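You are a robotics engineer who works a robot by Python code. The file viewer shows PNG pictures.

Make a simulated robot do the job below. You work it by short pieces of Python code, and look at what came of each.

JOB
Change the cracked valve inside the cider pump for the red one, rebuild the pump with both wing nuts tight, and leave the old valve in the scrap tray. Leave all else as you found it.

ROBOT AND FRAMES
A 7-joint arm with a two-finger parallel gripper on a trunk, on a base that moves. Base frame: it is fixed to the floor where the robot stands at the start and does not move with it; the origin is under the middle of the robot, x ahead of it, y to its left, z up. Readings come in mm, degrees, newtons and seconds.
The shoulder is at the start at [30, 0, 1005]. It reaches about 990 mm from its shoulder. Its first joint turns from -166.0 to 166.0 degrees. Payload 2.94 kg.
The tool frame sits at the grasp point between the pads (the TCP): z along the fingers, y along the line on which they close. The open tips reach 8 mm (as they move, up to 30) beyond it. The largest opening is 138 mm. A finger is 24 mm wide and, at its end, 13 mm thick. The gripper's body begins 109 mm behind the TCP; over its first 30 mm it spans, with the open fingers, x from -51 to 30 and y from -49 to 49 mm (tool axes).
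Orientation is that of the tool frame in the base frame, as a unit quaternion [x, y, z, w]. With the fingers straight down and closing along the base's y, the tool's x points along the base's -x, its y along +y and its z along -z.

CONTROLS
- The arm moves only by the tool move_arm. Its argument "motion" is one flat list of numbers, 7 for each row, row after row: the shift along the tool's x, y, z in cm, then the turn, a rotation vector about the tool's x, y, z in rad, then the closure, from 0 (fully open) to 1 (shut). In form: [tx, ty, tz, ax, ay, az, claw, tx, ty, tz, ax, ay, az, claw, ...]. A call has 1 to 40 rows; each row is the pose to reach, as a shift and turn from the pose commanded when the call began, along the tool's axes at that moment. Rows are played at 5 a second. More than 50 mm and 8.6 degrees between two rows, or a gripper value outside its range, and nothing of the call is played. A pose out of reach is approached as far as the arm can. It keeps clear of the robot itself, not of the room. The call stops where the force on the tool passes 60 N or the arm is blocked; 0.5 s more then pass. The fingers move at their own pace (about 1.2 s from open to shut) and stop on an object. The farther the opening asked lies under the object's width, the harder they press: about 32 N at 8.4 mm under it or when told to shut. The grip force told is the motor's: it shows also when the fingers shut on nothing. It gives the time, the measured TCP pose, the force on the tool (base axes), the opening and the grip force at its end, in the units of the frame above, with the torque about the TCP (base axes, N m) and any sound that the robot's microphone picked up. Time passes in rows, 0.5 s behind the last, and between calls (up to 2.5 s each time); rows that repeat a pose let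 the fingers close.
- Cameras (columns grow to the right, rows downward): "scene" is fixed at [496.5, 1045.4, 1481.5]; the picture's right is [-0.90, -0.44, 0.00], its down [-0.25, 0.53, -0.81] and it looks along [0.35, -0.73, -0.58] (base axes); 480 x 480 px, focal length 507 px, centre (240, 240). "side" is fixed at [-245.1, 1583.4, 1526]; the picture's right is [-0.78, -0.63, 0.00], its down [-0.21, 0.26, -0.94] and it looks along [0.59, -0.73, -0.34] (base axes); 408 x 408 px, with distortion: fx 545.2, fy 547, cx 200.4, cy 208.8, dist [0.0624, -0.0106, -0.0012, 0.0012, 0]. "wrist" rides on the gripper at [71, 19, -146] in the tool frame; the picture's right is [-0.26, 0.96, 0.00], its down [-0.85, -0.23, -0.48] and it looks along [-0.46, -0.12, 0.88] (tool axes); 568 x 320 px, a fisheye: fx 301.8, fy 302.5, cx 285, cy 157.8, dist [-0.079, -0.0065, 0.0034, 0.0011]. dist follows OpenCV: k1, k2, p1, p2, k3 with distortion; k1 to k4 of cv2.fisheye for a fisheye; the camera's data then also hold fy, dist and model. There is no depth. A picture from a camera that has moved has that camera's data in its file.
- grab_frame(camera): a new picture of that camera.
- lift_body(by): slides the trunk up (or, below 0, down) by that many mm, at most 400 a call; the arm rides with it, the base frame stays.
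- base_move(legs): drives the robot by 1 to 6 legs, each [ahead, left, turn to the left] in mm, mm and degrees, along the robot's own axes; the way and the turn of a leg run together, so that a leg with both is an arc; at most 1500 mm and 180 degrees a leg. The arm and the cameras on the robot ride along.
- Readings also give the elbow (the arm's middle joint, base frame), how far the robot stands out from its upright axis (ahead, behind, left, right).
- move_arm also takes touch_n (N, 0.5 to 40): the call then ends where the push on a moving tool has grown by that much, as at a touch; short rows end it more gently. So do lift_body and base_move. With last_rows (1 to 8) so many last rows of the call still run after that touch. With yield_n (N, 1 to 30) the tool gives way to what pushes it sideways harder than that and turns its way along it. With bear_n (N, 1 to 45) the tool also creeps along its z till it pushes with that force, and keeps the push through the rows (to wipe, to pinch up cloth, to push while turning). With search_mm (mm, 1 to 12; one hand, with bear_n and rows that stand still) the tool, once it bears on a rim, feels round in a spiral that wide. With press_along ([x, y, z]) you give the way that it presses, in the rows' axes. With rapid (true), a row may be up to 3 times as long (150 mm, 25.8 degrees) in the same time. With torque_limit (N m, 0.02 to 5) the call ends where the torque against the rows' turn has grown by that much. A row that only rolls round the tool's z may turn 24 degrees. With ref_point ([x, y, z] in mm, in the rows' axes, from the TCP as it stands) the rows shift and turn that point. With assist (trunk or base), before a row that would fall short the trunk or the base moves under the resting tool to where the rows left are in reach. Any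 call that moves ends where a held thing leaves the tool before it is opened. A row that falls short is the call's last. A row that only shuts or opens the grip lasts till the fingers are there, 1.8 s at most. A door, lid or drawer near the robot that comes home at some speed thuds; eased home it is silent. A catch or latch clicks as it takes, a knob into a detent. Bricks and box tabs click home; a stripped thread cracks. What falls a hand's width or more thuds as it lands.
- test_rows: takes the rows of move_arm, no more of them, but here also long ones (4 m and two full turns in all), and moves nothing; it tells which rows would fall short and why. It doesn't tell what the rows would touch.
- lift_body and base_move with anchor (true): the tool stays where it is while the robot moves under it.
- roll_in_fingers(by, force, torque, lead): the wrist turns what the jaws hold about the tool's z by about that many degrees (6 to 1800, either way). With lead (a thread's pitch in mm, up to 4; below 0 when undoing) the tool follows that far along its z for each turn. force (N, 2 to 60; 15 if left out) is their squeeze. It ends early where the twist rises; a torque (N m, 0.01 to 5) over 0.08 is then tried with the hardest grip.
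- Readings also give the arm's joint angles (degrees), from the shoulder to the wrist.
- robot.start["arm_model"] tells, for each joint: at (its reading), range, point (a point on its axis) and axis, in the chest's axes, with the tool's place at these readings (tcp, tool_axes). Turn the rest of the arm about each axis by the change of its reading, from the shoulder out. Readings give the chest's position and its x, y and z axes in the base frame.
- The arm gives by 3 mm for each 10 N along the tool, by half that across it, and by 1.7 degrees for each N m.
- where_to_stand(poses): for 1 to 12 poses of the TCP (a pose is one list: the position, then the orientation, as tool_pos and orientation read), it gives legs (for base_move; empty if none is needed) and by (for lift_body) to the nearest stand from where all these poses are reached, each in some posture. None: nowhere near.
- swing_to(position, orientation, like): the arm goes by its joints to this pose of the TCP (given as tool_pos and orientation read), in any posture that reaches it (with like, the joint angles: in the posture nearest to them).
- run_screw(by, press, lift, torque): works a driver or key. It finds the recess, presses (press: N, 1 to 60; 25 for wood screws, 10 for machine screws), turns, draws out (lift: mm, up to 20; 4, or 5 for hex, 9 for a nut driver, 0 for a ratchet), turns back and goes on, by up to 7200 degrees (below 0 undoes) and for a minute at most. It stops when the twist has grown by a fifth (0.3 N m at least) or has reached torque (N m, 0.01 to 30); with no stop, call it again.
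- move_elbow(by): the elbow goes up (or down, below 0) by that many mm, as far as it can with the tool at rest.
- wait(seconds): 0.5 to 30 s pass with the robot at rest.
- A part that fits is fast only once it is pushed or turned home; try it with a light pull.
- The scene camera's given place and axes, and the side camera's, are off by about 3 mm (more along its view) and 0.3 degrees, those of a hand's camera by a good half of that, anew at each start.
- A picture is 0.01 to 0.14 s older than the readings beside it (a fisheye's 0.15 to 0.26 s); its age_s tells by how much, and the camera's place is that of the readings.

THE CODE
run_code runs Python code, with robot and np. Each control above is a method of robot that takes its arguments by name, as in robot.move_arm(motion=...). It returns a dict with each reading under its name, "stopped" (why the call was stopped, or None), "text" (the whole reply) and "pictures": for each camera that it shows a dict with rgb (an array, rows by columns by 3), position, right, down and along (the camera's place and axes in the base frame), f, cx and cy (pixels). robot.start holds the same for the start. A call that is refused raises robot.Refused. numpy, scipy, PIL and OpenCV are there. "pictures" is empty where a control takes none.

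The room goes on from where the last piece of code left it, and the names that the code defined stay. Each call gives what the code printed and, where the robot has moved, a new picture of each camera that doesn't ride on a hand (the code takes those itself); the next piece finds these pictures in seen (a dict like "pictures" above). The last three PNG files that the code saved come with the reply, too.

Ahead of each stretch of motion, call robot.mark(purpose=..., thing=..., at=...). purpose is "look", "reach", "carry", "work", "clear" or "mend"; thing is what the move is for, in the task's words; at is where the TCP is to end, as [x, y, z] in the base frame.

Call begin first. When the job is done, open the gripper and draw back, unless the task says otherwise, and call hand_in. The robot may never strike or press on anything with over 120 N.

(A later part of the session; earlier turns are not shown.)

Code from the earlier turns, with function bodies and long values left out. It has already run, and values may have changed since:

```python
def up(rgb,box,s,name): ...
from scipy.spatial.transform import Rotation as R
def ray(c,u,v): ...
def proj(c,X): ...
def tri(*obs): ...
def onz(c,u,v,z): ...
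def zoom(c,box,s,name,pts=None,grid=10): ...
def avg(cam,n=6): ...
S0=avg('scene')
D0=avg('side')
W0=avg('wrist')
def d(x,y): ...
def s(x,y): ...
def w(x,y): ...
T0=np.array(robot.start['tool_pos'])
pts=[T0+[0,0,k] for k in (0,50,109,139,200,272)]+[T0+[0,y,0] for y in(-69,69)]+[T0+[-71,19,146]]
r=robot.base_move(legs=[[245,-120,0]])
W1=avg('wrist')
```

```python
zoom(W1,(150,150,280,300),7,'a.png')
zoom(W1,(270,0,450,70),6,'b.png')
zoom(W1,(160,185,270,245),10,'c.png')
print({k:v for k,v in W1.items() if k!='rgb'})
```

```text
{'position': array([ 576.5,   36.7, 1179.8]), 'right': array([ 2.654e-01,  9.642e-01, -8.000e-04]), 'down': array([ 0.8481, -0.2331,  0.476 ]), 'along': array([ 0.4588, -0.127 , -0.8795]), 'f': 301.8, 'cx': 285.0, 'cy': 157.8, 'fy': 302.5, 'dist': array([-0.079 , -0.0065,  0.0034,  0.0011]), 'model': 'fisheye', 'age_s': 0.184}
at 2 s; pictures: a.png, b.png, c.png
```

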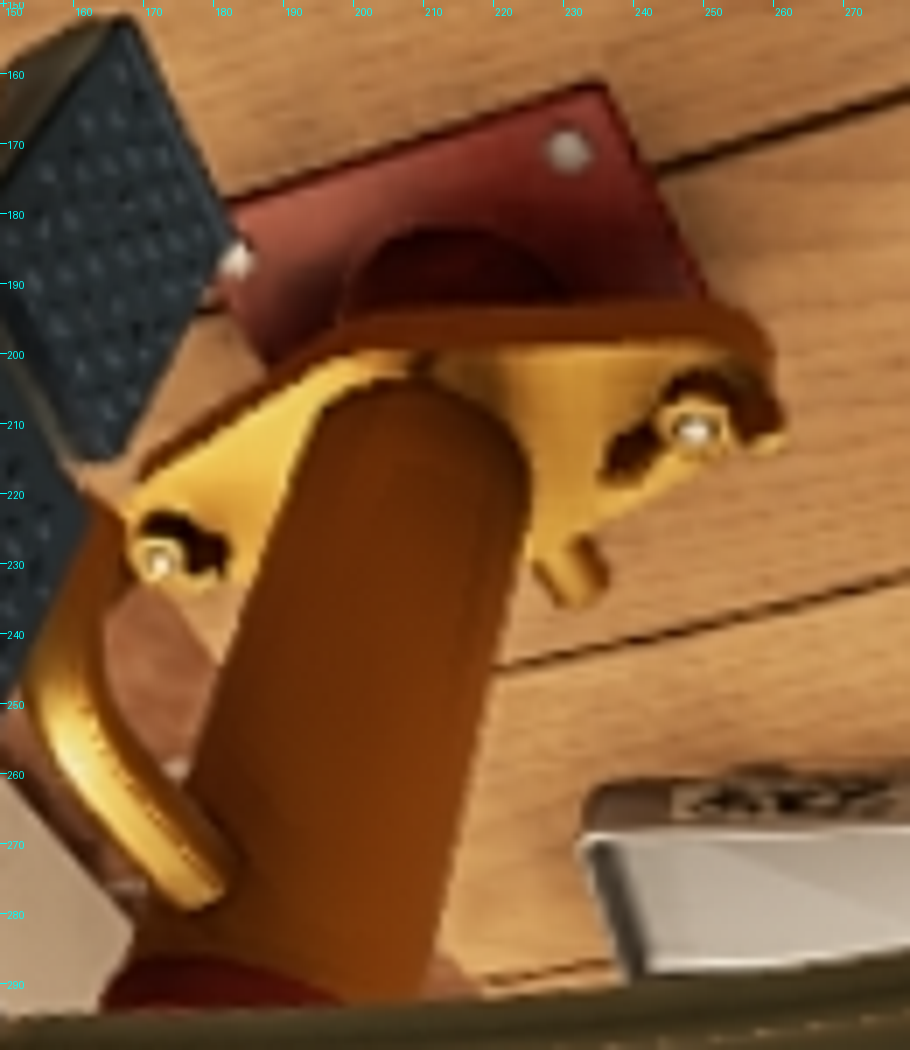

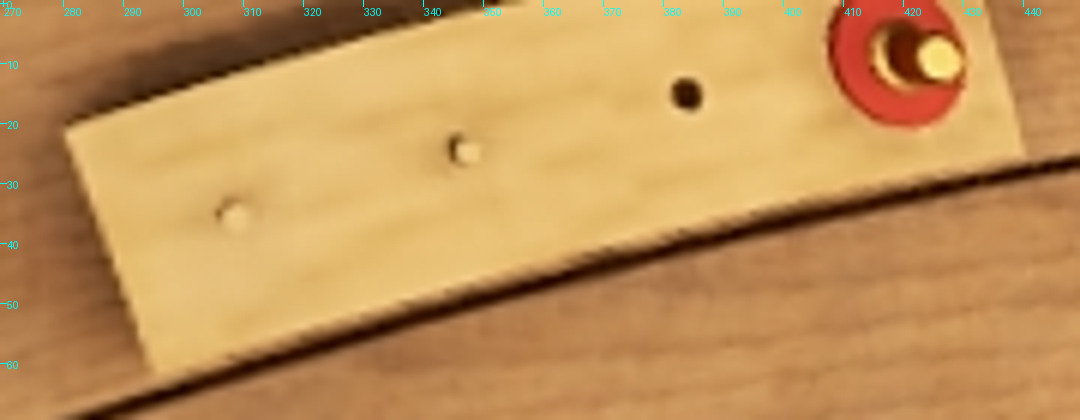

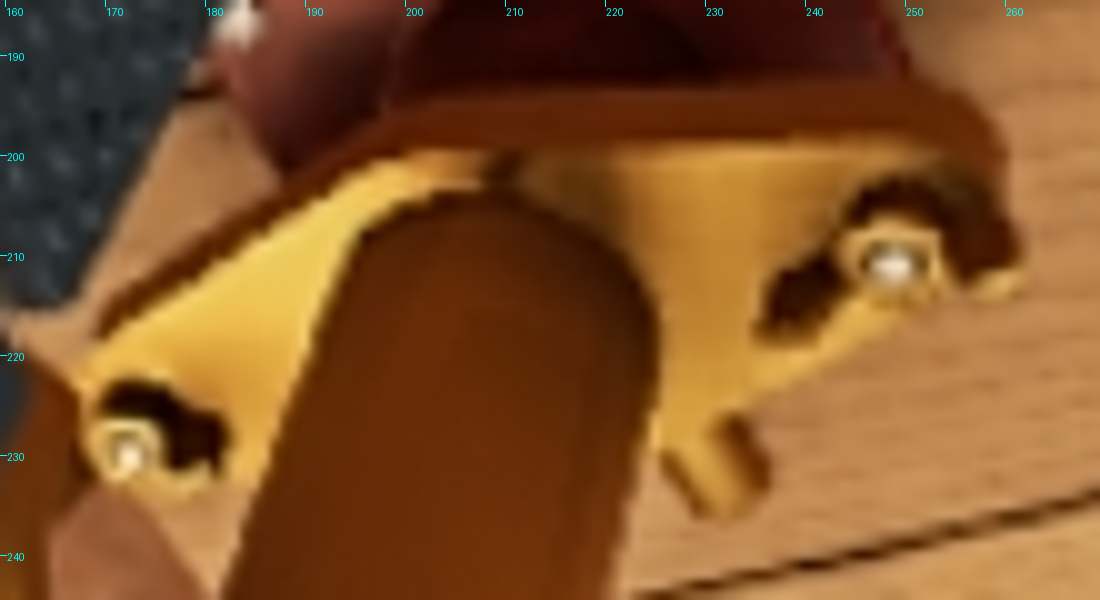

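```python
from scipy.optimize import least_squares
CAM={'S':S0,'D':D0,'W0':W0,'W1':W1}
OBS=[]
def add(n,cam,box,s,x,y,sig=0.6): OBS.append((n,cam,box[0]+x/s-.5,box[1]+y/s-.5,sig))
for n,a,b,c in [('hole',(333,490),(667,351),(314,966)),('knobtop',(303,553),(926,343),(250,958)),
  ('c1',(113,707),(1041,344),(147,1025)),('c2',(411,776),(1002,131),(277,1060)),('c3',(568,181),(62,408),(525,882)),('c4',(311,128),(157,600),(403,849)),('c2b',(392,872),(965,72),(275,1122))]:
    add(n,'S',(335,220),10,*a);add(n,'W0',(240,135),7,*b);add(n,'D',(230,130),8,*c)
for n,p in [('hole',(687,94)),('knobtop',(938,59)),('c3',(64,128)),('c4',(152,376)),('c1',(1026,158)),('peg1',(235,217)),('peg2',(468,152))]: add(n,'W1',(270,0),6,*p)
add('peg1','W0',(240,135),7,220,503,1);add('peg2','W0',(240,135),7,436,443,1)
add('peg1','S',(335,220),10,424,188,1);add('peg2','S',(335,220),10,386,315,1)
for n,a,b in [('hnear',(343,188),(258,147)),('boss',(364,272),(296,213)),('sc1',(155,977),(162,692)),('sc2',(371,1022),(297,723)),('sc3',(434,895),(392,670)),('pc',(395,1060),(308,745))]:
    add(n,'S',(280,70),8,*a);add(n,'D',(230,130),8,*b)
add('sc2','W0',(160,240),8,487,270);add('sc3','W0',(160,240),8,208,309);add('pc','W0',(160,240),8,513,219,1)
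add('sc2','W1',(150,150),7,569,151);add('sc3','W1',(150,150),7,236,259);add('pc','W1',(150,150),7,603,85,1)
add('studN','W1',(160,185),10,894,265);add('studN','S',(280,70),8,258,857,1);add('studN','D',(230,130),8,208,582,1)
add('tc','S',(0,0),1,432.5,186.5,1);add('tc','D',(200,100),3.5,525,432,1);add('tc','W1',(0,0),2,171,149,1);add('tc','W0',(0,0),2,196,391,1)
def corr(c,p):
    c=dict(c); M=np.array([c['right'],c['down'],c['along']],float).T
    U,_,Vt=np.linalg.svd(M);M=U@Vt
    c['position']=np.array(c['position'])+M@p[:3]
    M=M@R.from_rotvec(np.radians(p[3:6])).as_matrix()
    c['right'],c['down'],c['along']=M.T
    return c
def ba(verbose=True,wsig=(0.6,0.12),fixed={}):
    global CC,PT,WP
    names=sorted({o[0] for o in OBS}); ws=[k for k in CAM if k[0]=='W']
    X0=[]
    for n in names:
        X0+=list(tri(*[(CAM[c],u,v) for m,c,u,v,_ in OBS if m==n])[0])
    nc=18+6*len(ws)
    def cams(x):
        C={'S':corr(CAM['S'],x[:6]),'D':corr(CAM['D'],x[6:12])}
        for i,k in enumerate(ws): C[k]=corr(CAM[k],x[12:18]+x[18+6*i:24+6*i])
        return C
    idx={n:i for i,n in enumerate(names)}
    by={c:[o for o in OBS if o[1]==c] for c in CAM}
    sg=np.array([3,3,5,.3,.3,.3]*2+[1.8,1.8,2.5,.18,.18,.18]+([wsig[0]]*3+[wsig[1]]*3)*len(ws))
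    def f(x):
        C=cams(x);X=x[nc:].reshape(-1,3);r=[x[:nc]/sg]
        for c,l in by.items():
            if not l: continue
            p=proj(C[c],X[[idx[o[0]] for o in l]])
            r.append(((p-np.array([o[2:4] for o in l]))/np.array([o[4] for o in l])[:,None]).ravel())
        for n,(v,s_) in fixed.items(): r.append((X[idx[n]]-v)/s_)
        return np.concatenate(r)
    sol=least_squares(f,np.r_[np.zeros(nc),X0],loss='soft_l1',f_scale=2)
    x=sol.x;CC=cams(x);PT=dict(zip(names,x[nc:].reshape(-1,3)));WP=x[12:18]
    sd=np.sqrt(np.diag(np.linalg.inv(sol.jac.T@sol.jac)))[nc:].reshape(-1,3)
    if verbose:
        print('cam',x[:nc].round(2).reshape(-1,6))
        for n in names:
            print(n,PT[n].round(1),sd[idx[n]].round(1),[(c,round(float(np.linalg.norm(proj(CC[c],PT[n])[0]-[u,v])),1)) for m,c,u,v,_ in OBS if m==n])
ba()
zs=PT['studN'][2]
print('far stud',onz(CC['W1'],160+128/10-.5,185+455/10-.5,zs))
```

```text
cam [[ 1.96  0.92  0.41 -0.28  0.23  0.14]
 [ 0.3   0.03 -0.01 -0.16  0.02  0.03]
 [ 0.42  0.75  0.08 -0.09 -0.14  0.07]
 [-0.15 -0.07 -0.14  0.01 -0.08 -0.03]
 [ 0.19  0.15  0.15 -0.05  0.02  0.06]]
boss [ 833.1 -158.2 1009.5] [ 5.1 10.7  5.1] [('S', 0.1), ('D', 0.2)]
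c1 [635.3 249.9 789.4] [2.4 2.5 2.9] [('S', 0.2), ('W0', 0.1), ('D', 0.3), ('W1', 0.3)]
c2 [575.4 245.4 790.2] [2.4 2.4 3. ] [('S', 0.2), ('W0', 0.2), ('D', 0.2)]
c2b [574.9 244.5 762.8] [2.4 2.5 3.1] [('S', 0.1), ('W0', 0.2), ('D', 0.3)]
c3 [590.   26.7 790. ] [2.4 2.4 3.2] [('S', 0.2), ('W0', 0.1), ('D', 0.2), ('W1', 0.1)]
c4 [649.3  30.1 790.2] [2.5 2.5 3.3] [('S', 0.3), ('W0', 0.4), ('D', 0.2), ('W1', 0.3)]
hnear [ 831.3 -119.5 1049.2] [ 5.1 10.6  4.9] [('S', 0.1), ('D', 0.2)]
hole [610.8 162.7 790.6] [2.4 2.4 3. ] [('S', 0.4), ('W0', 0.2), ('D', 0.2), ('W1', 0.2)]
knobtop [607.4 217.5 815.3] [2.3 2.4 2.8] [('S', 0.2), ('W0', 0.1), ('D', 0.2), ('W1', 0.2)]
pc [ 779.  -101.   766.7] [3.3 3.4 4.1] [('S', 0.1), ('D', 0.3), ('W0', 0.6), ('W1', 0.5)]
peg1 [617.9  56.1 799.3] [2.5 2.4 3.6] [('W1', 0.1), ('W0', 0.3), ('S', 0.2)]
peg2 [614.5 108.  799.4] [2.4 2.4 3.4] [('W1', 0.0), ('W0', 0.2), ('S', 0.1)]
sc1 [ 866.5 -106.8  772.8] [5.  9.1 6.2] [('S', 0.0), ('D', 0.1)]
sc2 [ 791.7 -113.3  771.4] [3.3 3.2 4. ] [('S', 0.1), ('D', 0.3), ('W0', 0.1), ('W1', 0.1)]
sc3 [ 798.7 -207.6  770.8] [3.6 4.  4.4] [('S', 0.2), ('D', 0.4), ('W0', 0.2), ('W1', 0.3)]
studN [827.4 -87.5 838.6] [3.8 3.1 4.3] [('W1', 0.2), ('S', 0.4), ('D', 1.3)]
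tc [ 545.  -314.8  758.7] [3.  5.6 5.3] [('S', 1.4), ('D', 0.1), ('W1', 0.7), ('W0', 1.5)]
far stud [ 836.5 -227.4  838.6]
at 2 s; pictures: none, as the robot has not moved
```

```python
C1=CC['W1']
for z in (842,848,854):
    print(z,[onz(C1,160+x/10-.5,185+y/10-.5,z) for x,y in [(1000,283),(782,345),(200,482)]])
print('farwing', [onz(CC['D'],230+366/8-.5,130+493/8-.5,z) for z in (846,850,854)],[onz(CC['S'],280+404/8-.5,70+708/8-.5,z) for z in (846,850,854)])
S1=avg('scene');D1=avg('side')
T1=np.array(r['tool_pos'])
box=np.array([[x,y,z] for x in(-30,30) for y in(-49,49) for z in(109,175)]+[[51,0,109],[51,0,139],[-71,19,146],[0,0,272],[0,0,0],[0,69,0],[0,-69,0]])+T1
zoom(S1,(360,0,460,160),7,'a.png',pts=proj(CC['S'],box))
zoom(D1,(255,65,330,180),9,'b.png',pts=proj(CC['D'],box))
# barrel model overlay
ax=np.array([832,-157.5,0])
ring=lambda r_,z:[ax+[r_*np.cos(a),r_*np.sin(a),z] for a in np.linspace(0,2*np.pi,24,endpoint=False)]
zoom(S0,(280,70,370,210),8,'c.png',pts=proj(CC['S'],ring(29.5,1000)+ring(26,900)+ring(26,826)))
```

```text
842 [array([831.6, -72.4, 842. ]), array([ 835. , -107.8,  842. ]), array([ 841.7, -214.6,  842. ])]
848 [array([827.1, -70.5, 848. ]), array([ 830.4, -105.2,  848. ]), array([ 837.1, -210.2,  848. ])]
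854 [array([822.6, -68.5, 854. ]), array([ 825.8, -102.7,  854. ]), array([ 832.4, -205.7,  854. ])]
farwing [array([ 838.7, -244.7,  846. ]), array([ 832.3, -234. ,  850. ]), array([ 825.9, -223.2,  854. ])] [array([ 813.7, -194.8,  846. ]), array([ 811.7, -186.9,  850. ]), array([ 809.7, -179.1,  854. ])]
at 2 s; pictures: a.png, b.png, c.png
```

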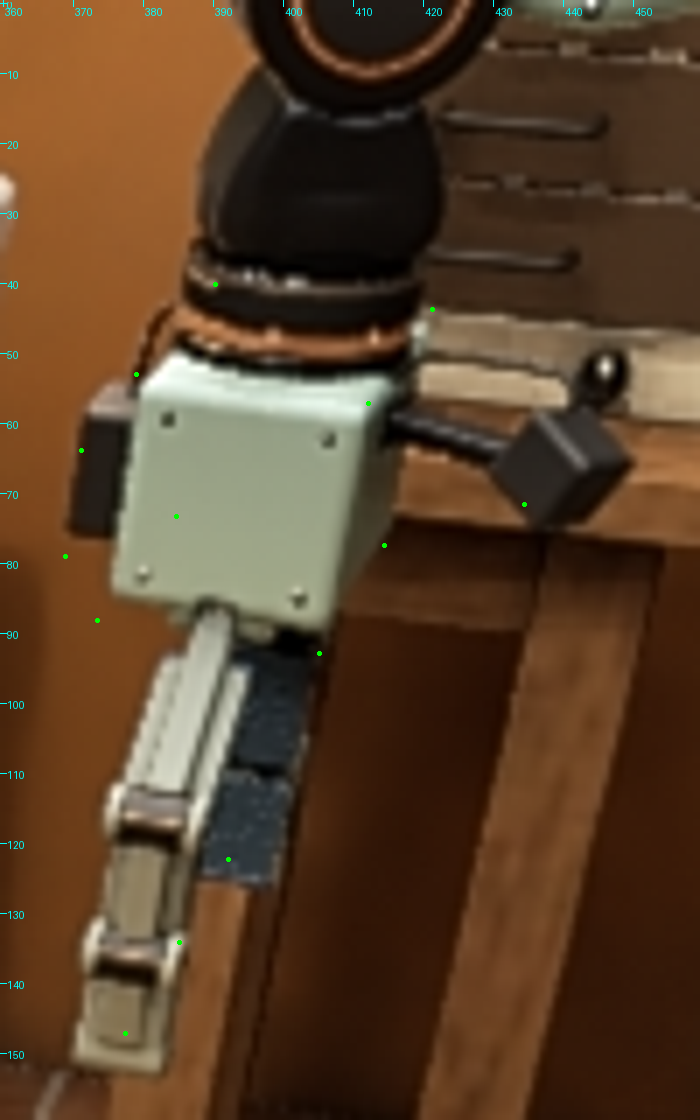

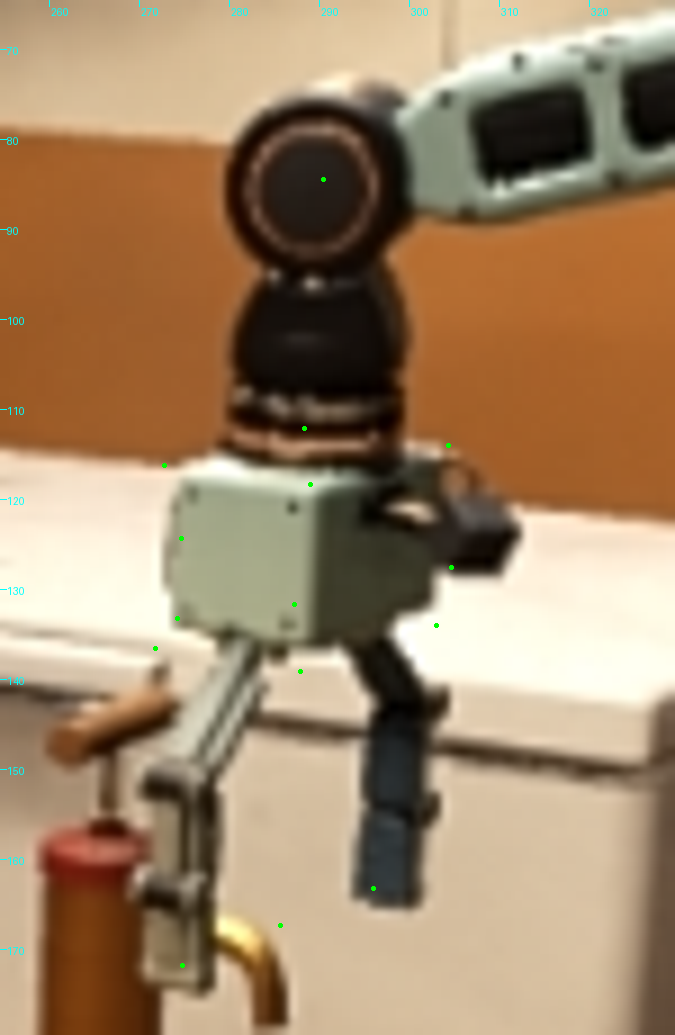

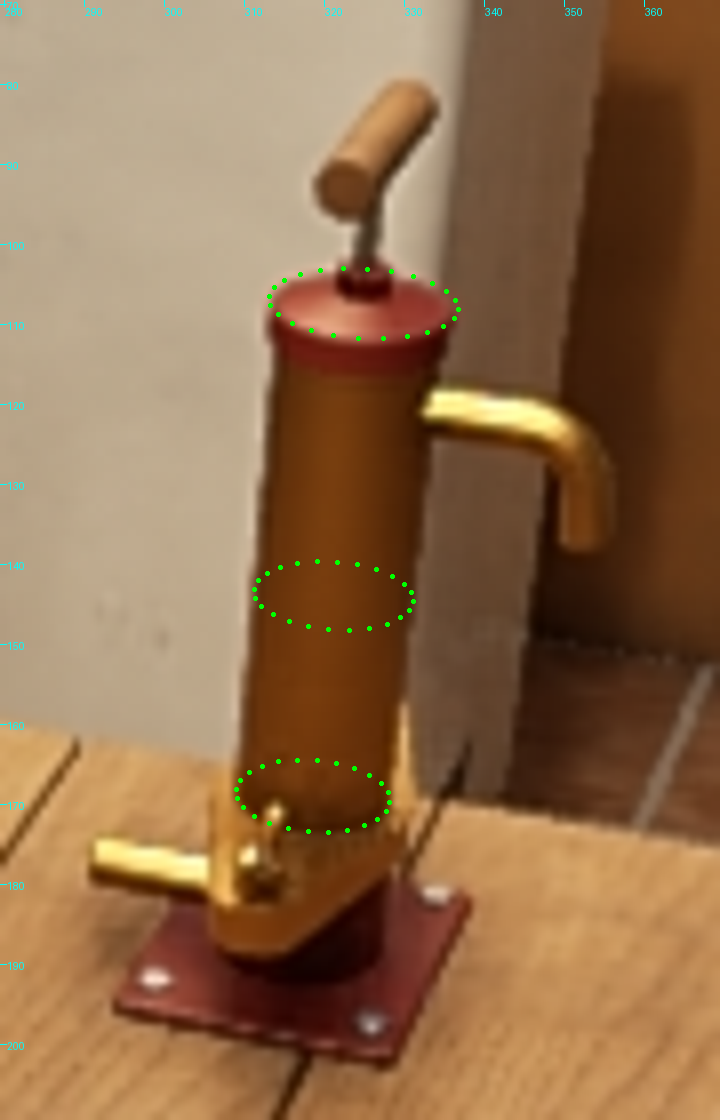

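```python
from scipy.spatial.transform import Slerp
def Rt(az,t=0):
    a,t=np.radians([az,t]);c,s_=np.cos(a),np.sin(a)
    x=np.array([np.cos(t)*c,np.cos(t)*s_,-np.sin(t)]);z=np.array([-np.sin(t)*c,-np.sin(t)*s_,-np.cos(t)])
    return R.from_matrix(np.array([x,np.cross(z,x),z]).T)
LAST=r
CMD=[np.array(r['tool_pos'],float),R.from_quat(r['orientation']),0.0]
def cl(w): return float(np.clip(1-w/138.,0,1))
def rows(poses):
    p0,R0,_=CMD;out=[]
    for p,Q,c in poses:
        out+=list(R0.inv().apply(np.array(p)-p0)/10)+list((R0.inv()*Q).as_rotvec())+[c]
    return [float(v) for v in out]
def seg(a,b,ds=40,da=7.5,ease=True,n=None):
    d_=np.linalg.norm(np.array(b[0])-a[0]);an=np.degrees((a[1].inv()*b[1]).magnitude())
    k=1.35 if ease else 1
    if n is None: n=max(1,int(np.ceil(k*max(d_/ds,an/da))))
    sl=Slerp([0,1],R.concatenate([a[1],b[1]]));o=[]
    for i in range(1,n+1):
        u=i/n
        if ease: u=0.35*u+0.65*(3*u*u-2*u**3)
        o.append([np.array(a[0])*(1-u)+np.array(b[0])*u,sl(min(u,1)),a[2]*(1-u)+b[2]*u])
    return o
def show(r):
    Q=R.from_quat(r['orientation']);e=CMD[1].inv()*Q
    print('t',r['time_s'],'stop',r['stopped'],'pos',r['tool_pos'],'err',(np.array(r['tool_pos'])-CMD[0]).round(1),np.degrees(CMD[1].apply(e.as_rotvec())).round(1),'F',r['contact_force'],'T',r['torque'],'w',r['gripper_width'],'g',r['grasp_force'],'J',r['joint angles'],'trunk',r['trunk travel left (down, up)'])
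    for l in r['text'].split('\n'):
        if l.split(':')[0] not in ('time_s','tool_pos','orientation','contact_force','torque','gripper_width','grasp_force','joint angles','elbow','trunk travel left (down, up)','robot x, y, heading','stands out','chest position','chest axes'): print('   ',l)
def go(poses,**kw):
    global LAST,CMD
    r=robot.move_arm(motion=rows(poses),**kw);LAST=r
    if r['stopped']: CMD=[np.array(r['tool_pos'],float),R.from_quat(r['orientation']),poses[-1][2]]
    else: CMD=[np.array(poses[-1][0],float),poses[-1][1],poses[-1][2]]
    show(r);return r
def test(poses): print(robot.test_rows(motion=rows(poses))['text'])
# hand point cloud (tool frame)
def boxpts(x,y,z,st=6):
    g=[np.linspace(a,b,max(2,int((b-a)/st)+1)) for a,b in (x,y,z)]
    return np.array(np.meshgrid(*g)).reshape(3,-1).T
def hand(w):
    P=[boxpts((-30,30),(-49,49),(-180,-109)),boxpts((-51,-30),(-32,32),(-165,-109)),boxpts((55,105),(0,42),(-180,-138)),boxpts((30,70),(5,25),(-178,-160))]
    P.append(np.array([[37*np.cos(a),37*np.sin(a),z] for a in np.linspace(0,6.28,30) for z in range(-250,-175,6)]))
    P.append(np.array([[50*np.cos(a),50*np.sin(a),z] for a in np.linspace(0,6.28,30) for z in range(-310,-245,6)]))
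    for sg in(1,-1):
        P.append(boxpts((-12,12),(w/2,w/2+13),(10,30),4)*[1,sg,1]);P.append(boxpts((-13,13),(w/2,w/2+22),(-50,10),4)*[1,sg,1])
        for u in np.linspace(0,1,10): P.append(boxpts((-13,13),(0,(1-u)*(w/2+22)+u*40),(-50-60*u,-49-60*u),6)*[1,sg,1])
    return np.vstack(P)
AX=np.array([832,-157.5,0.]);YAW=3.7
def pump_d(X):
    Y=R.from_euler('z',-YAW,degrees=True).apply(X-AX);rr=np.hypot(Y[:,0],Y[:,1])
    def cyl(r_,z0,z1): return np.hypot(np.maximum(rr-r_,0),np.maximum(np.maximum(z0-Y[:,2],Y[:,2]-z1),0))
    def cap(a,b,r_):
        a=np.array(a,float);b=np.array(b,float);u=np.clip((Y-a)@(b-a)/((b-a)@(b-a)),0,1);return np.linalg.norm(Y-a-u[:,None]*(b-a),axis=1)-r_
    return np.min([cyl(26,826,990),cyl(29,984,1002),cyl(9,1000,1045),cap((0,-35,1049),(0,35,1049),10),cap((0,0,972),(-65,0,972),8),cap((-65,0,972),(-82,0,955),9),cap((-82,0,955),(-82,0,935),8)],0)
def clear(p,Q,w): return float(pump_d(Q.apply(hand(w))+p).min())
NN=np.array([827.4,-87.5,838.6]);NF=np.array([836.5,-227.4,838.6])
print('cone: rows tilt, cols az offset; tip centre on nut axis z 836')
offs=range(-105,106,15);print('    ',list(offs))
for t in (0,10,15,20,25,30):
    print(t,[round(clear(NN+[0,0,-2]-Rt(93.7+o,t).apply([0,0,29]),Rt(93.7+o,t),16)) for o in offs])
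print('fixed lean, roll')
offs=range(-135,136,15);print('    ',list(offs))
for t in (5,8,10,12,15):
    l=[]
    for o in offs:
        Q=Rt(93.7,t)*R.from_euler('z',-o,degrees=True);l.append(round(clear(NN+[0,0,-2]-Q.apply([0,0,29]),Q,16)))
    print(t,l)
```

```text
cone: rows tilt, cols az offset; tip centre on nut axis z 836
     [-105, -90, -75, -60, -45, -30, -15, 0, 15, 30, 45, 60, 75, 90, 105]
0 [-9, -8, -7, -7, -9, -9, -8, -6, -8, -9, -9, -7, -7, -8, -9]
10 [-8, -3, 0, 1, 1, 6, 12, 12, 12, 6, 1, 1, 0, -3, -8]
15 [0, 0, 3, 7, 11, 18, 25, 28, 25, 18, 11, 7, 4, 0, -2]
20 [0, 2, 11, 16, 22, 25, 30, 33, 30, 25, 22, 16, 11, 2, -6]
25 [0, 11, 14, 18, 22, 25, 30, 33, 30, 25, 22, 18, 14, 11, -8]
30 [5, 14, 15, 19, 22, 26, 31, 34, 31, 26, 22, 19, 15, 12, -8]
fixed lean, roll
     [-135, -120, -105, -90, -75, -60, -45, -30, -15, 0, 15, 30, 45, 60, 75, 90, 105, 120, 135]
5 [-2, -8, -7, -5, -7, -8, -2, 0, 0, 3, 0, 0, -2, -8, -7, -5, -7, -8, -2]
8 [-1, -2, 4, 6, 4, -2, 6, 2, 6, 8, 6, 2, 6, -2, 4, 6, 4, -2, 6]
10 [0, 4, 10, 13, 10, 4, 10, 5, 10, 12, 10, 5, 10, 4, 10, 13, 10, 4, 11]
12 [4, 11, 17, 19, 17, 11, 15, 10, 16, 18, 16, 10, 15, 11, 17, 19, 17, 11, 16]
15 [11, 18, 18, 20, 18, 18, 21, 19, 24, 28, 24, 19, 21, 18, 18, 20, 18, 18, 21]
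at 2 s; pictures: none, as the robot has not moved
```

```python
A=[np.array([792,-52,915.]),Rt(135,9),cl(60)]
path=seg(CMD,A)
print(len(path),[round(clear(p,Q,138*(1-c))) for p,Q,c in path]);test(path)
robot.mark(purpose='reach',thing='near wing nut',at=[827,-82,868])
go(path)
W2=avg('wrist');CAM['W2']=W2
zoom(W2,(0,0,568,320),2,'a.png',grid=50)
u,v=proj(W2,NN)[0].astype(int);print(u,v)
zoom(W2,(u-45,v-40,u+45,v+40),12,'b.png')
```

```text
9 [126, 115, 101, 85, 73, 65, 52, 42, 36]
every row is in reach
t 4.3 stop None pos [794.8, -50.3, 915.1] err [2.8 1.7 0.1] [-0.  -0.1 -0.1] F [-0.4, 0.5, 0.3] T [0.04, -0.02, 0.01] w 60.4 g 0.2 J [-16.8, 24.7, -7.0, 93.6, -5.3, 56.9, 58.0] trunk [-225.0, 229.0]
    joints allow a turn about the tool's z of: [160.0, -270.0]
294 142
at 4 s; pictures: scene, side, a.png, b.png
```

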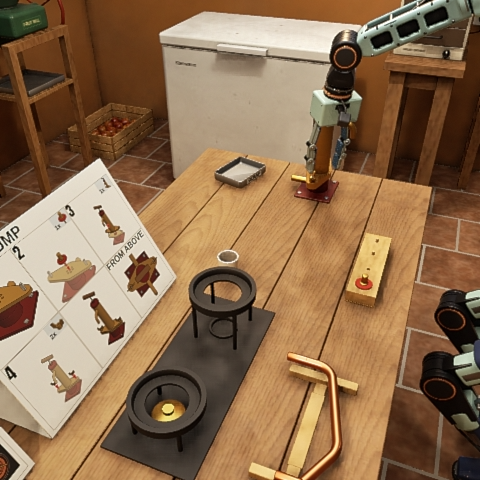

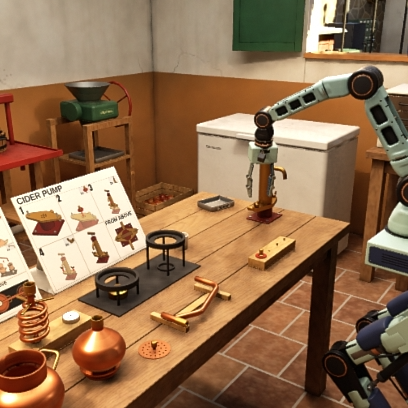

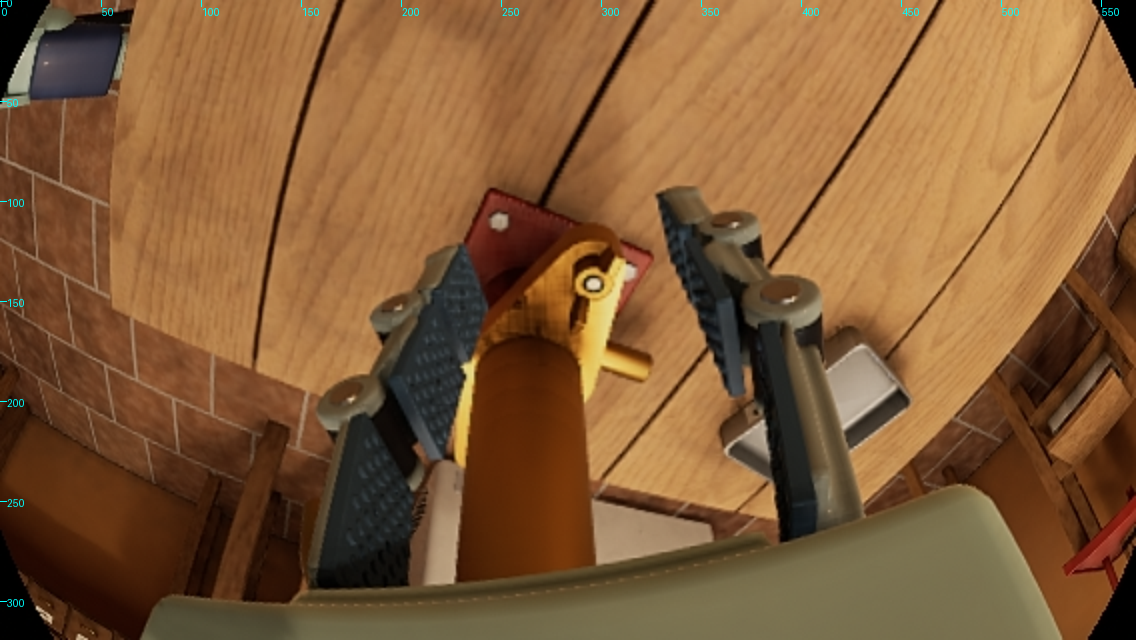

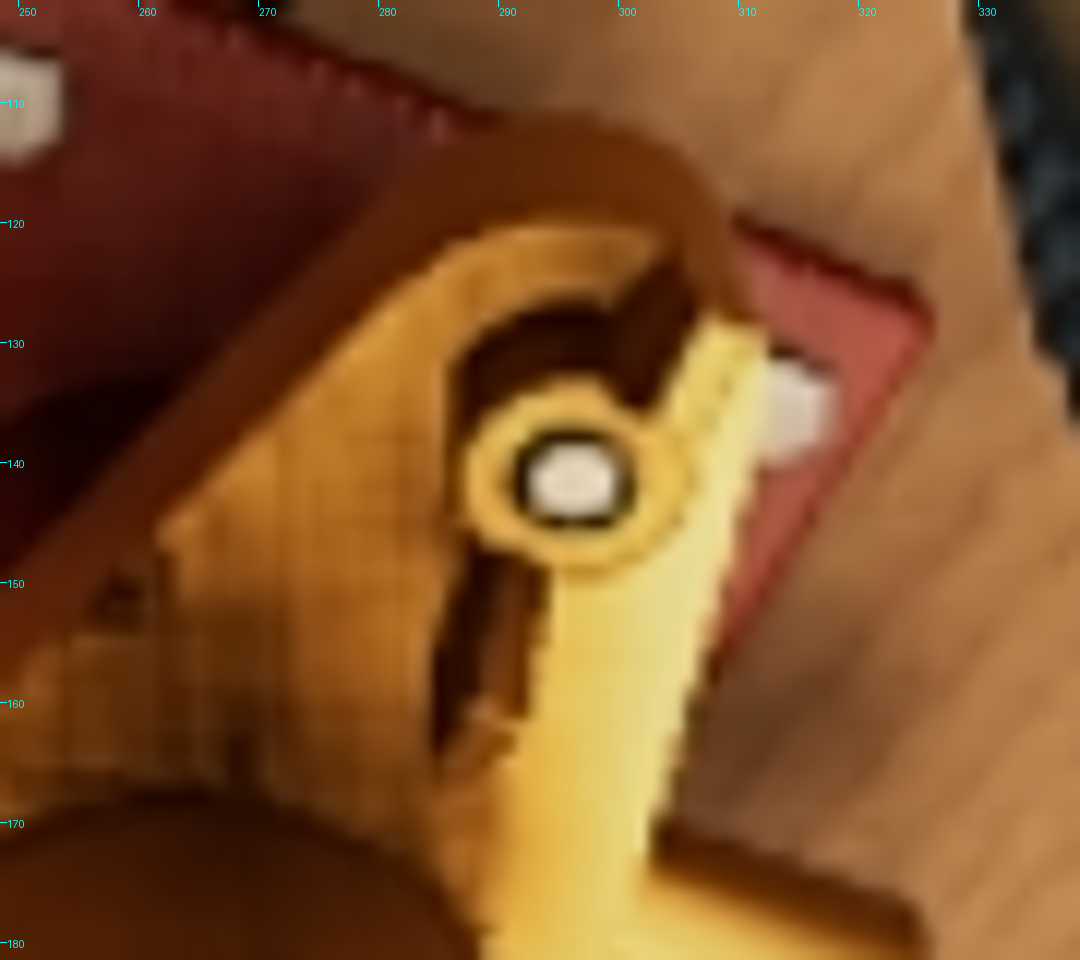

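```python
print(LAST['text'])
add('studN','W2',(249,102),12,574,481,0.4)
zoom(W2,(220,80,340,150),9,'a.png')
zoom(W2,(320,85,470,250),6,'b.png')
zoom(W2,(170,110,260,240),8,'c.png')
```

```text
time_s: 4.3
tool_pos: [794.8, -50.3, 915.1]
orientation: [0.382, 0.921, -0.03, 0.073]
contact_force: [-0.4, 0.5, 0.3]
torque: [0.04, -0.02, 0.01]
gripper_width: 60.4
grasp_force: 0.2
joint angles: [-16.8, 24.7, -7.0, 93.6, -5.3, 56.9, 58.0]
elbow: [442.9, -72.6, 1319.2]
joints allow a turn about the tool's z of: [160.0, -270.0]
trunk travel left (down, up): [-225.0, 229.0]
robot x, y, heading: [236.6, -122.6, -0.4]
stands out: [597.0, 283.0, 283.0, 283.0]
chest position: [238.9, -118.8, 1005.6]
chest axes: [[1.0, -0.0047, 0.0002], [0.0047, 1.0, 0.0], [-0.0002, 0.0, 1.0]]
at 4 s; pictures: a.png, b.png, c.png
```

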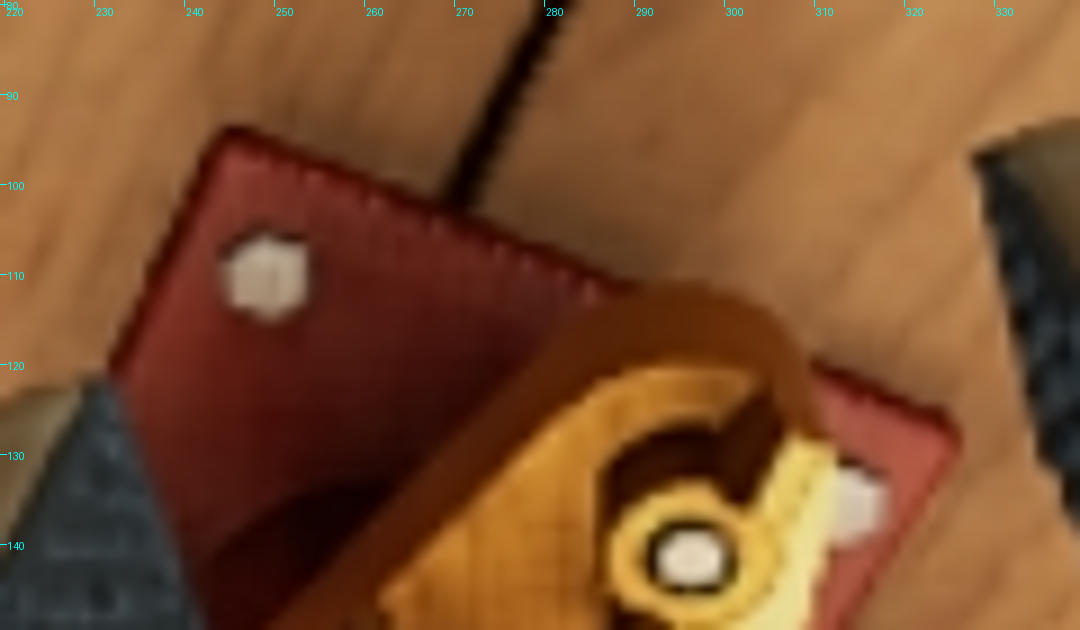

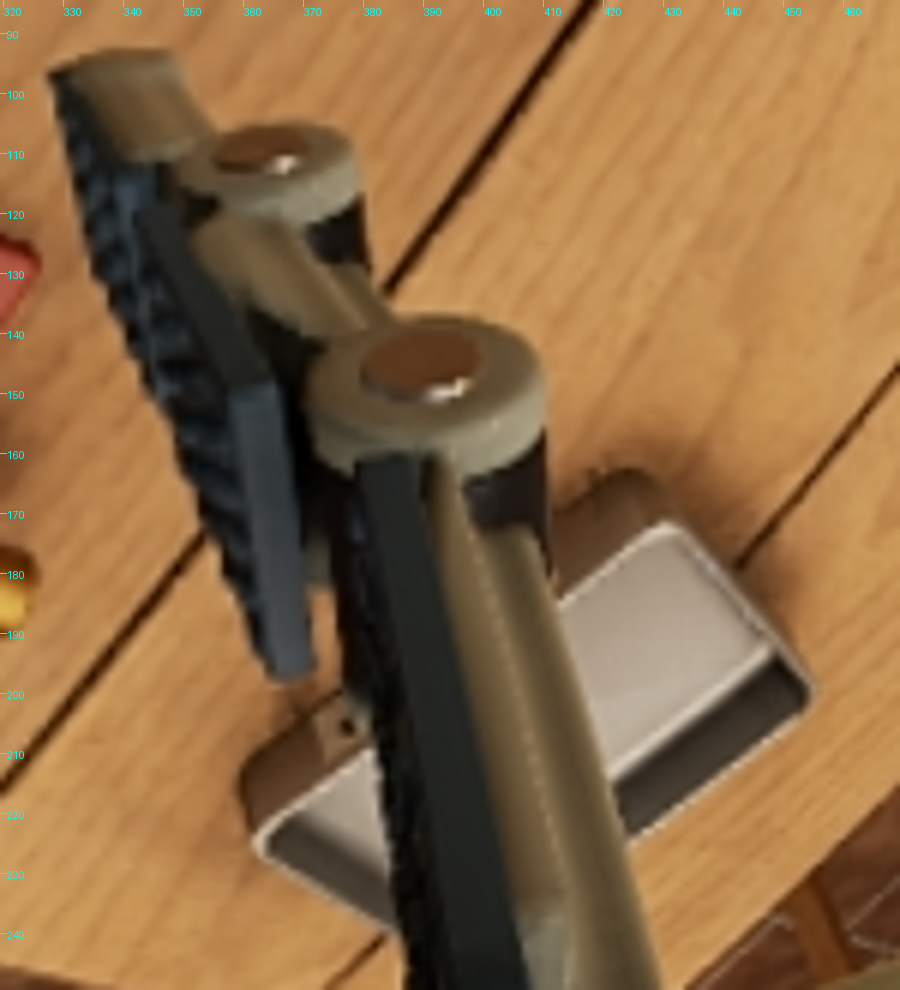

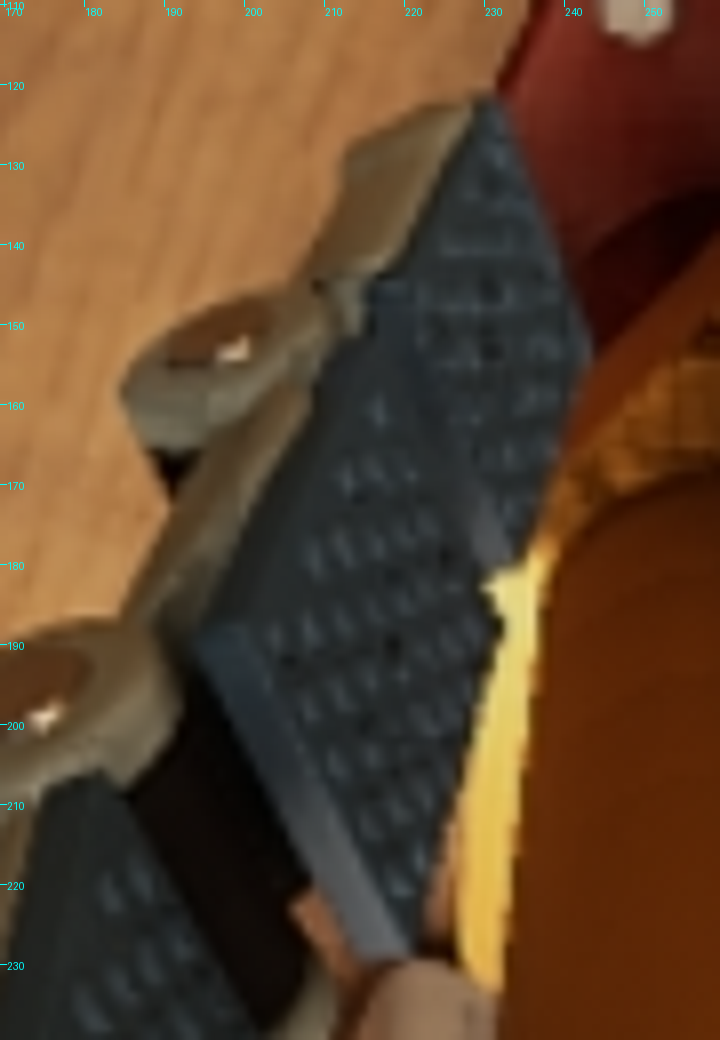

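```python
add('sc2','W2',(220,80),9,266,278,0.5);add('sc1','W2',(220,80),9,845,505,0.8)
ba()
def toolcam(c,p,Q):
    c=dict(c);c['position']=Q.inv().apply(np.array(c['position'])-p)
    for k in('right','down','along'): c[k]=Q.inv().apply(c[k])
    return c
TC=toolcam(W2,np.array(LAST['tool_pos']),R.from_quat(LAST['orientation']));print({k:np.round(TC[k],3) for k in('position','right','down','along')})
TC0=toolcam(W0,T0,R.from_quat([0,1,0,0]));print({k:np.round(TC0[k],3) for k in('position','right','down','along')})
def onp(c,u,v,k,val):
    o,d=ray(c,u,v); return (o+d*(val-o[k])/d[k]).round(1)
for nm,(u,v),x,y in [('L+',(170+500/8-.5,110+95/8-.5),12,-30.2),('L-',(170+594/8-.5,110+355/8-.5),-12,-30.2),('R+',(320+48/6-.5,85+73/6-.5),12,30.2)]:
    print(nm,onp(TC,u,v,0,x),onp(TC,u,v,1,y))
for nm,(u,v),x,y in [('L+',(338/2-.5,305/2-.5),12,-69),('L-',(368/2-.5,367/2-.5),-12,-69),('R+',(800/2-.5,189/2-.5),12,69),('R-',(807/2-.5,260/2-.5),-12,69)]:
    print(nm,onp(TC0,u,v,0,x),onp(TC0,u,v,1,y))
```

```text
cam [[ 1.92  0.85  0.14 -0.26  0.22  0.13]
 [ 0.33  0.09 -0.23 -0.15  0.02  0.02]
 [-0.05  0.95  0.15 -0.12 -0.17  0.07]
 [-0.14 -0.05 -0.14  0.   -0.08 -0.03]
 [ 0.19  0.22  0.14 -0.07  0.02  0.06]
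 [-0.05 -0.06  0.01  0.02 -0.01  0.  ]]
boss [ 833.9 -159.5 1009.6] [ 4.5 10.3  5. ] [('S', 0.1), ('D', 0.2)]
c1 [635.7 249.1 789.2] [1.7 2.  2.8] [('S', 0.2), ('W0', 0.1), ('D', 0.3), ('W1', 0.3)]
c2 [575.8 244.7 790.1] [1.7 2.  2.8] [('S', 0.2), ('W0', 0.2), ('D', 0.1)]
c2b [575.3 243.8 762.7] [1.8 2.  2.9] [('S', 0.1), ('W0', 0.2), ('D', 0.3)]
c3 [590.4  25.8 790. ] [1.6 1.7 3.1] [('S', 0.2), ('W0', 0.1), ('D', 0.2), ('W1', 0.1)]
c4 [649.7  29.2 790.2] [1.6 1.8 3.1] [('S', 0.3), ('W0', 0.4), ('D', 0.2), ('W1', 0.3)]
hnear [ 832.1 -120.7 1049.3] [ 4.5 10.2  4.7] [('S', 0.1), ('D', 0.2)]
hole [611.2 161.9 790.6] [1.6 1.8 2.8] [('S', 0.4), ('W0', 0.2), ('D', 0.2), ('W1', 0.2)]
knobtop [607.7 216.7 815.2] [1.6 1.9 2.7] [('S', 0.2), ('W0', 0.1), ('D', 0.1), ('W1', 0.2)]
pc [ 779.6 -102.   766.6] [2.2 2.6 3.9] [('S', 0.1), ('D', 0.3), ('W0', 0.6), ('W1', 0.4)]
peg1 [618.3  55.2 799.3] [1.7 1.8 3.4] [('W1', 0.1), ('W0', 0.3), ('S', 0.3)]
peg2 [614.9 107.1 799.4] [1.7 1.8 3.3] [('W1', 0.0), ('W0', 0.2), ('S', 0.1)]
sc1 [ 868.  -108.6  772.5] [2.4 2.6 4.1] [('S', 0.2), ('D', 0.1), ('W2', 0.2)]
sc2 [ 792.2 -114.4  771.6] [1.7 1.9 3.6] [('S', 0.2), ('D', 0.3), ('W0', 0.1), ('W1', 0.1), ('W2', 0.1)]
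sc3 [ 799.3 -208.8  770.8] [2.4 3.  4.1] [('S', 0.2), ('D', 0.4), ('W0', 0.2), ('W1', 0.3)]
studN [828.4 -88.6 838.2] [2.  2.1 3.9] [('W1', 0.3), ('S', 0.3), ('D', 1.3), ('W2', 0.0)]
tc [ 545.3 -315.9  758.8] [2.1 4.9 5.1] [('S', 1.4), ('D', 0.1), ('W1', 0.7), ('W0', 1.5)]
{'position': array([  71.266,   16.672, -146.933]), 'right': array([-0.261,  0.965, -0.003]), 'down': array([-0.849, -0.231, -0.476]), 'along': array([-0.46 , -0.122,  0.88 ])}
{'position': array([  70.1,   18.6, -145.4]), 'right': array([-0.261,  0.965, -0.001]), 'down': array([-0.848, -0.23 , -0.477]), 'along': array([-0.46 , -0.124,  0.879])}
L+ [ 12.  -34.5  33.3] [ 17.  -30.2  18.1]
L- [-12.  -34.2  32. ] [ -5.4 -30.2  17.8]
R+ [12.  28.7 33.4] [ 4.6 30.2 56.1]
L+ [ 12.  -70.9   8.7] [ 13.2 -69.    5.3]
L- [-12.  -71.6  10.1] [ -9.7 -69.    5.6]
R+ [12.  69.5  8.3] [12.6 69.   6.8]
R- [-12.   70.2  11.6] [-10.1  69.    7.9]
at 4 s; pictures: none, as the robot has not moved
```

```python
def campose(c):
    M=np.array([c['right'],c['down'],c['along']],float).T;U,_,Vt=np.linalg.svd(M);M=U@Vt
    Q=R.from_matrix(M@MC.T);return np.array(c['position'])-Q.apply([71,19,-146]),Q
al=-np.array([71,19,-146.])+[0,0,-5];
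MC=np.array([[-0.261,0.9653,0],[-0.8485,-0.2297,-0.4766],[-0.4601,-0.1243,0.8791]]).T
U,_,Vt=np.linalg.svd(MC);MC=U@Vt
for c in (W0,W1,W2):
    p,Q=campose(c);print(p.round(1),Q.as_quat().round(4))
print(CMD[0],CMD[1].as_quat().round(4))
w1=lambda x,y:(CC['W1'],160+x/10-.5,185+y/10-.5)
w2=lambda x,y:(CC['W2'],249+x/12-.5,102+y/12-.5)
print(tri(w1(1000,283),w2(733,335)),tri(w1(782,345),w2(480,750)))
# pump-frame coordinates of outline points on the wing's robot-side face (x=-2.3)
N=PT['studN'];RP=R.from_euler('z',YAW,degrees=True)
def loc(c): return toolcam(c,N,RP)
for x,y in [(705,315),(680,355),(655,405),(655,255),(610,320),(470,705),(440,770),(432,680),(487,550),(458,550)]:
    print((x,y),onp(loc(CC['W2']),*w2(x,y)[1:],0,-2.3))
print()
for x,y in [(765,335),(765,290),(800,260),(835,255),(840,290),(810,330),(975,283),(1020,270),(1010,230),(975,205),(945,250)]:
    print((x,y),onp(loc(CC['W1']),*w1(x,y)[1:],0,-2.3))
print('hub base',onp(loc(CC['W2']),*w2(570,298)[1:],2,-11),onp(loc(CC['W2']),*w2(574,378)[1:],2,0),onp(loc(CC['W2']),*w2(465,478)[1:],2,0),onp(loc(CC['W2']),*w2(700,478)[1:],2,0),onp(loc(CC['W2']),*w2(580,577)[1:],2,0))
zoom(W2,(276,112,321,172),18,'a.png',grid=5)
```

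```text
[ 410.4  137.4 1033.5] [0.e+00 1.e+00 4.e-04 1.e-04]
[ 647.3   17.3 1033.7] [ 2.2e-03  1.0e+00 -3.0e-04 -5.0e-04]
[793.1 -51.3 915.9] [ 0.382   0.9208 -0.0286  0.0733]
[792. -52. 915.] [ 0.3815  0.921  -0.03    0.0725]
(array([830.5, -71.9, 843. ]), [1.2, 1.2]) (array([ 830. , -105.6,  849.1]), [0.2, 0.2])
(705, 315) [-2.3 21.5 10.9]
(680, 355) [-2.3 18.  10.8]
(655, 405) [-2.3 14.3 11.7]
(655, 255) [-2.3 17.3 -3.3]
(610, 320) [-2.3 10.7 -4.3]
(470, 705) [ -2.3 -13.1  11.5]
(440, 770) [ -2.3 -18.1  13.2]
(432, 680) [ -2.3 -18.3   2.4]
(487, 550) [-2.3 -8.9 -1.7]
(458, 550) [ -2.3 -13.1  -7.1]

(765, 335) [ -2.3 -18.5  11.5]
(765, 290) [ -2.3 -20.1   0.5]
(800, 260) [ -2.3 -15.1  -4.7]
(835, 255) [-2.3 -9.2 -3.7]
(840, 290) [-2.3 -7.3  5.3]
(810, 330) [ -2.3 -11.1  13. ]
(975, 283) [-2.3 14.6 12. ]
(1020, 270) [-2.3 21.4 11.7]
(1010, 230) [-2.3 19.2  1.6]
(975, 205) [-2.3 13.  -6.9]
(945, 250) [-2.3  9.1  2.2]
hub base [ -3.4   7.7 -11. ] [-3.9  7.7  0. ] [-7.1 -3.   0. ] [8.1 4.  0. ] [ 4.2 -7.2 -0. ]
at 4 s; pictures: a.png
```

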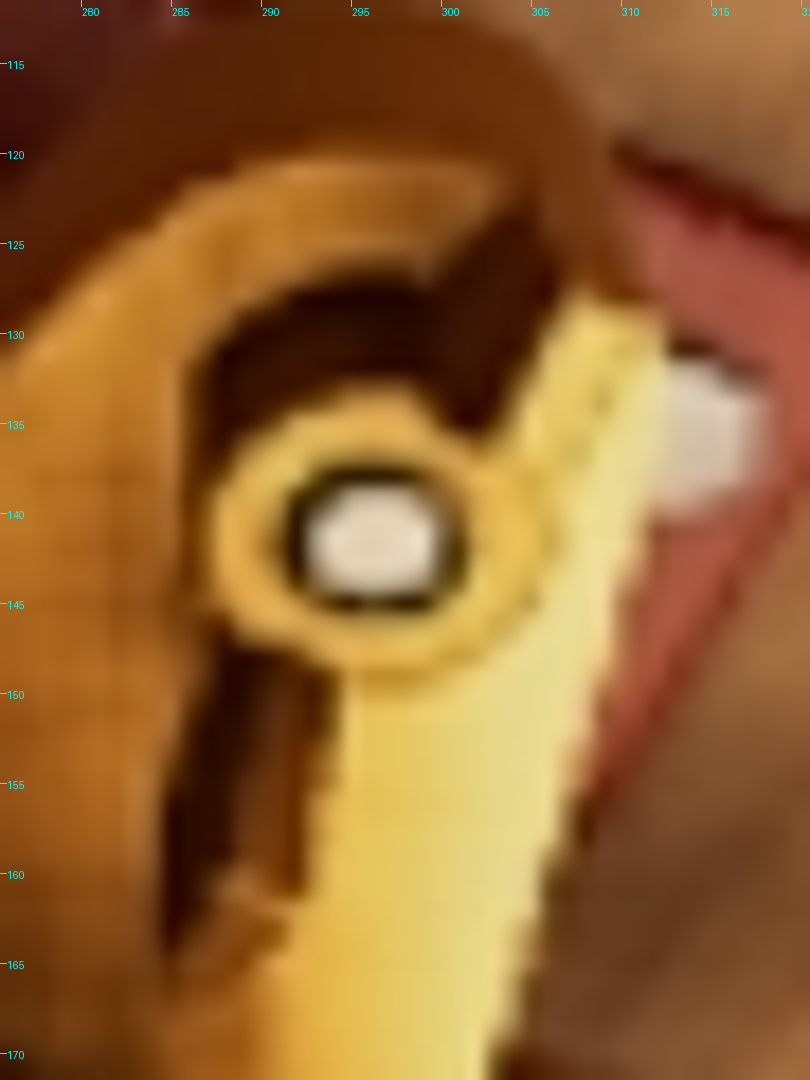

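```python
NN=PT['studN'].copy();AX=np.array([832.9,-158.5,0])
def npose(N,a0,off,h,w,lean=12,gz=27):
    Q=Rt(a0,lean)*R.from_euler('z',-off,degrees=True)
    return [N+[0,0,h]-Q.apply([0,0,gz]),Q,cl(w)]
AN=93.7
B=npose(NN,AN,0,24,28)
path=seg(CMD,B)
print(len(path),[round(clear(p,Q,138*(1-c))) for p,Q,c in path])
go(path+[B])
def wpic(name=None,n=6):
    c=avg('wrist',n);p,Q=campose(c)
    print('campose',p.round(1),'err',(p-CMD[0]).round(1),np.degrees((Q*CMD[1].inv()).as_rotvec()).round(2))
    if name: CAM[name]=c
    return c
W3=wpic('W3')
zoom(W3,(0,0,568,320),2,'a.png',grid=50)
zoom(W3,(235,75,335,185),10,'b.png',pts=proj(corr(W3,WP),NN))
```

```text
8 [35, 33, 29, 24, 20, 16, 14, 12]
t 6.7 stop None pos [828.7, -83.5, 888.2] err [ 0.7 -0.5 -0.4] [ 0.1 -0.  -0.1] F [0.1, -0.5, -0.6] T [-0.02, -0.02, -0.02] w 28.0 g 0.0 J [-20.7, 36.2, -17.0, 81.2, -2.0, 64.5, 93.9] trunk [-225.0, 229.0]
    joints allow a turn about the tool's z of: [110.0, -300.0]
campose [828.6 -83.8 888.8] err [ 0.6 -0.8  0.2] [ 0.22  0.03 -0.22]
at 7 s; pictures: scene, side, a.png, b.png
```

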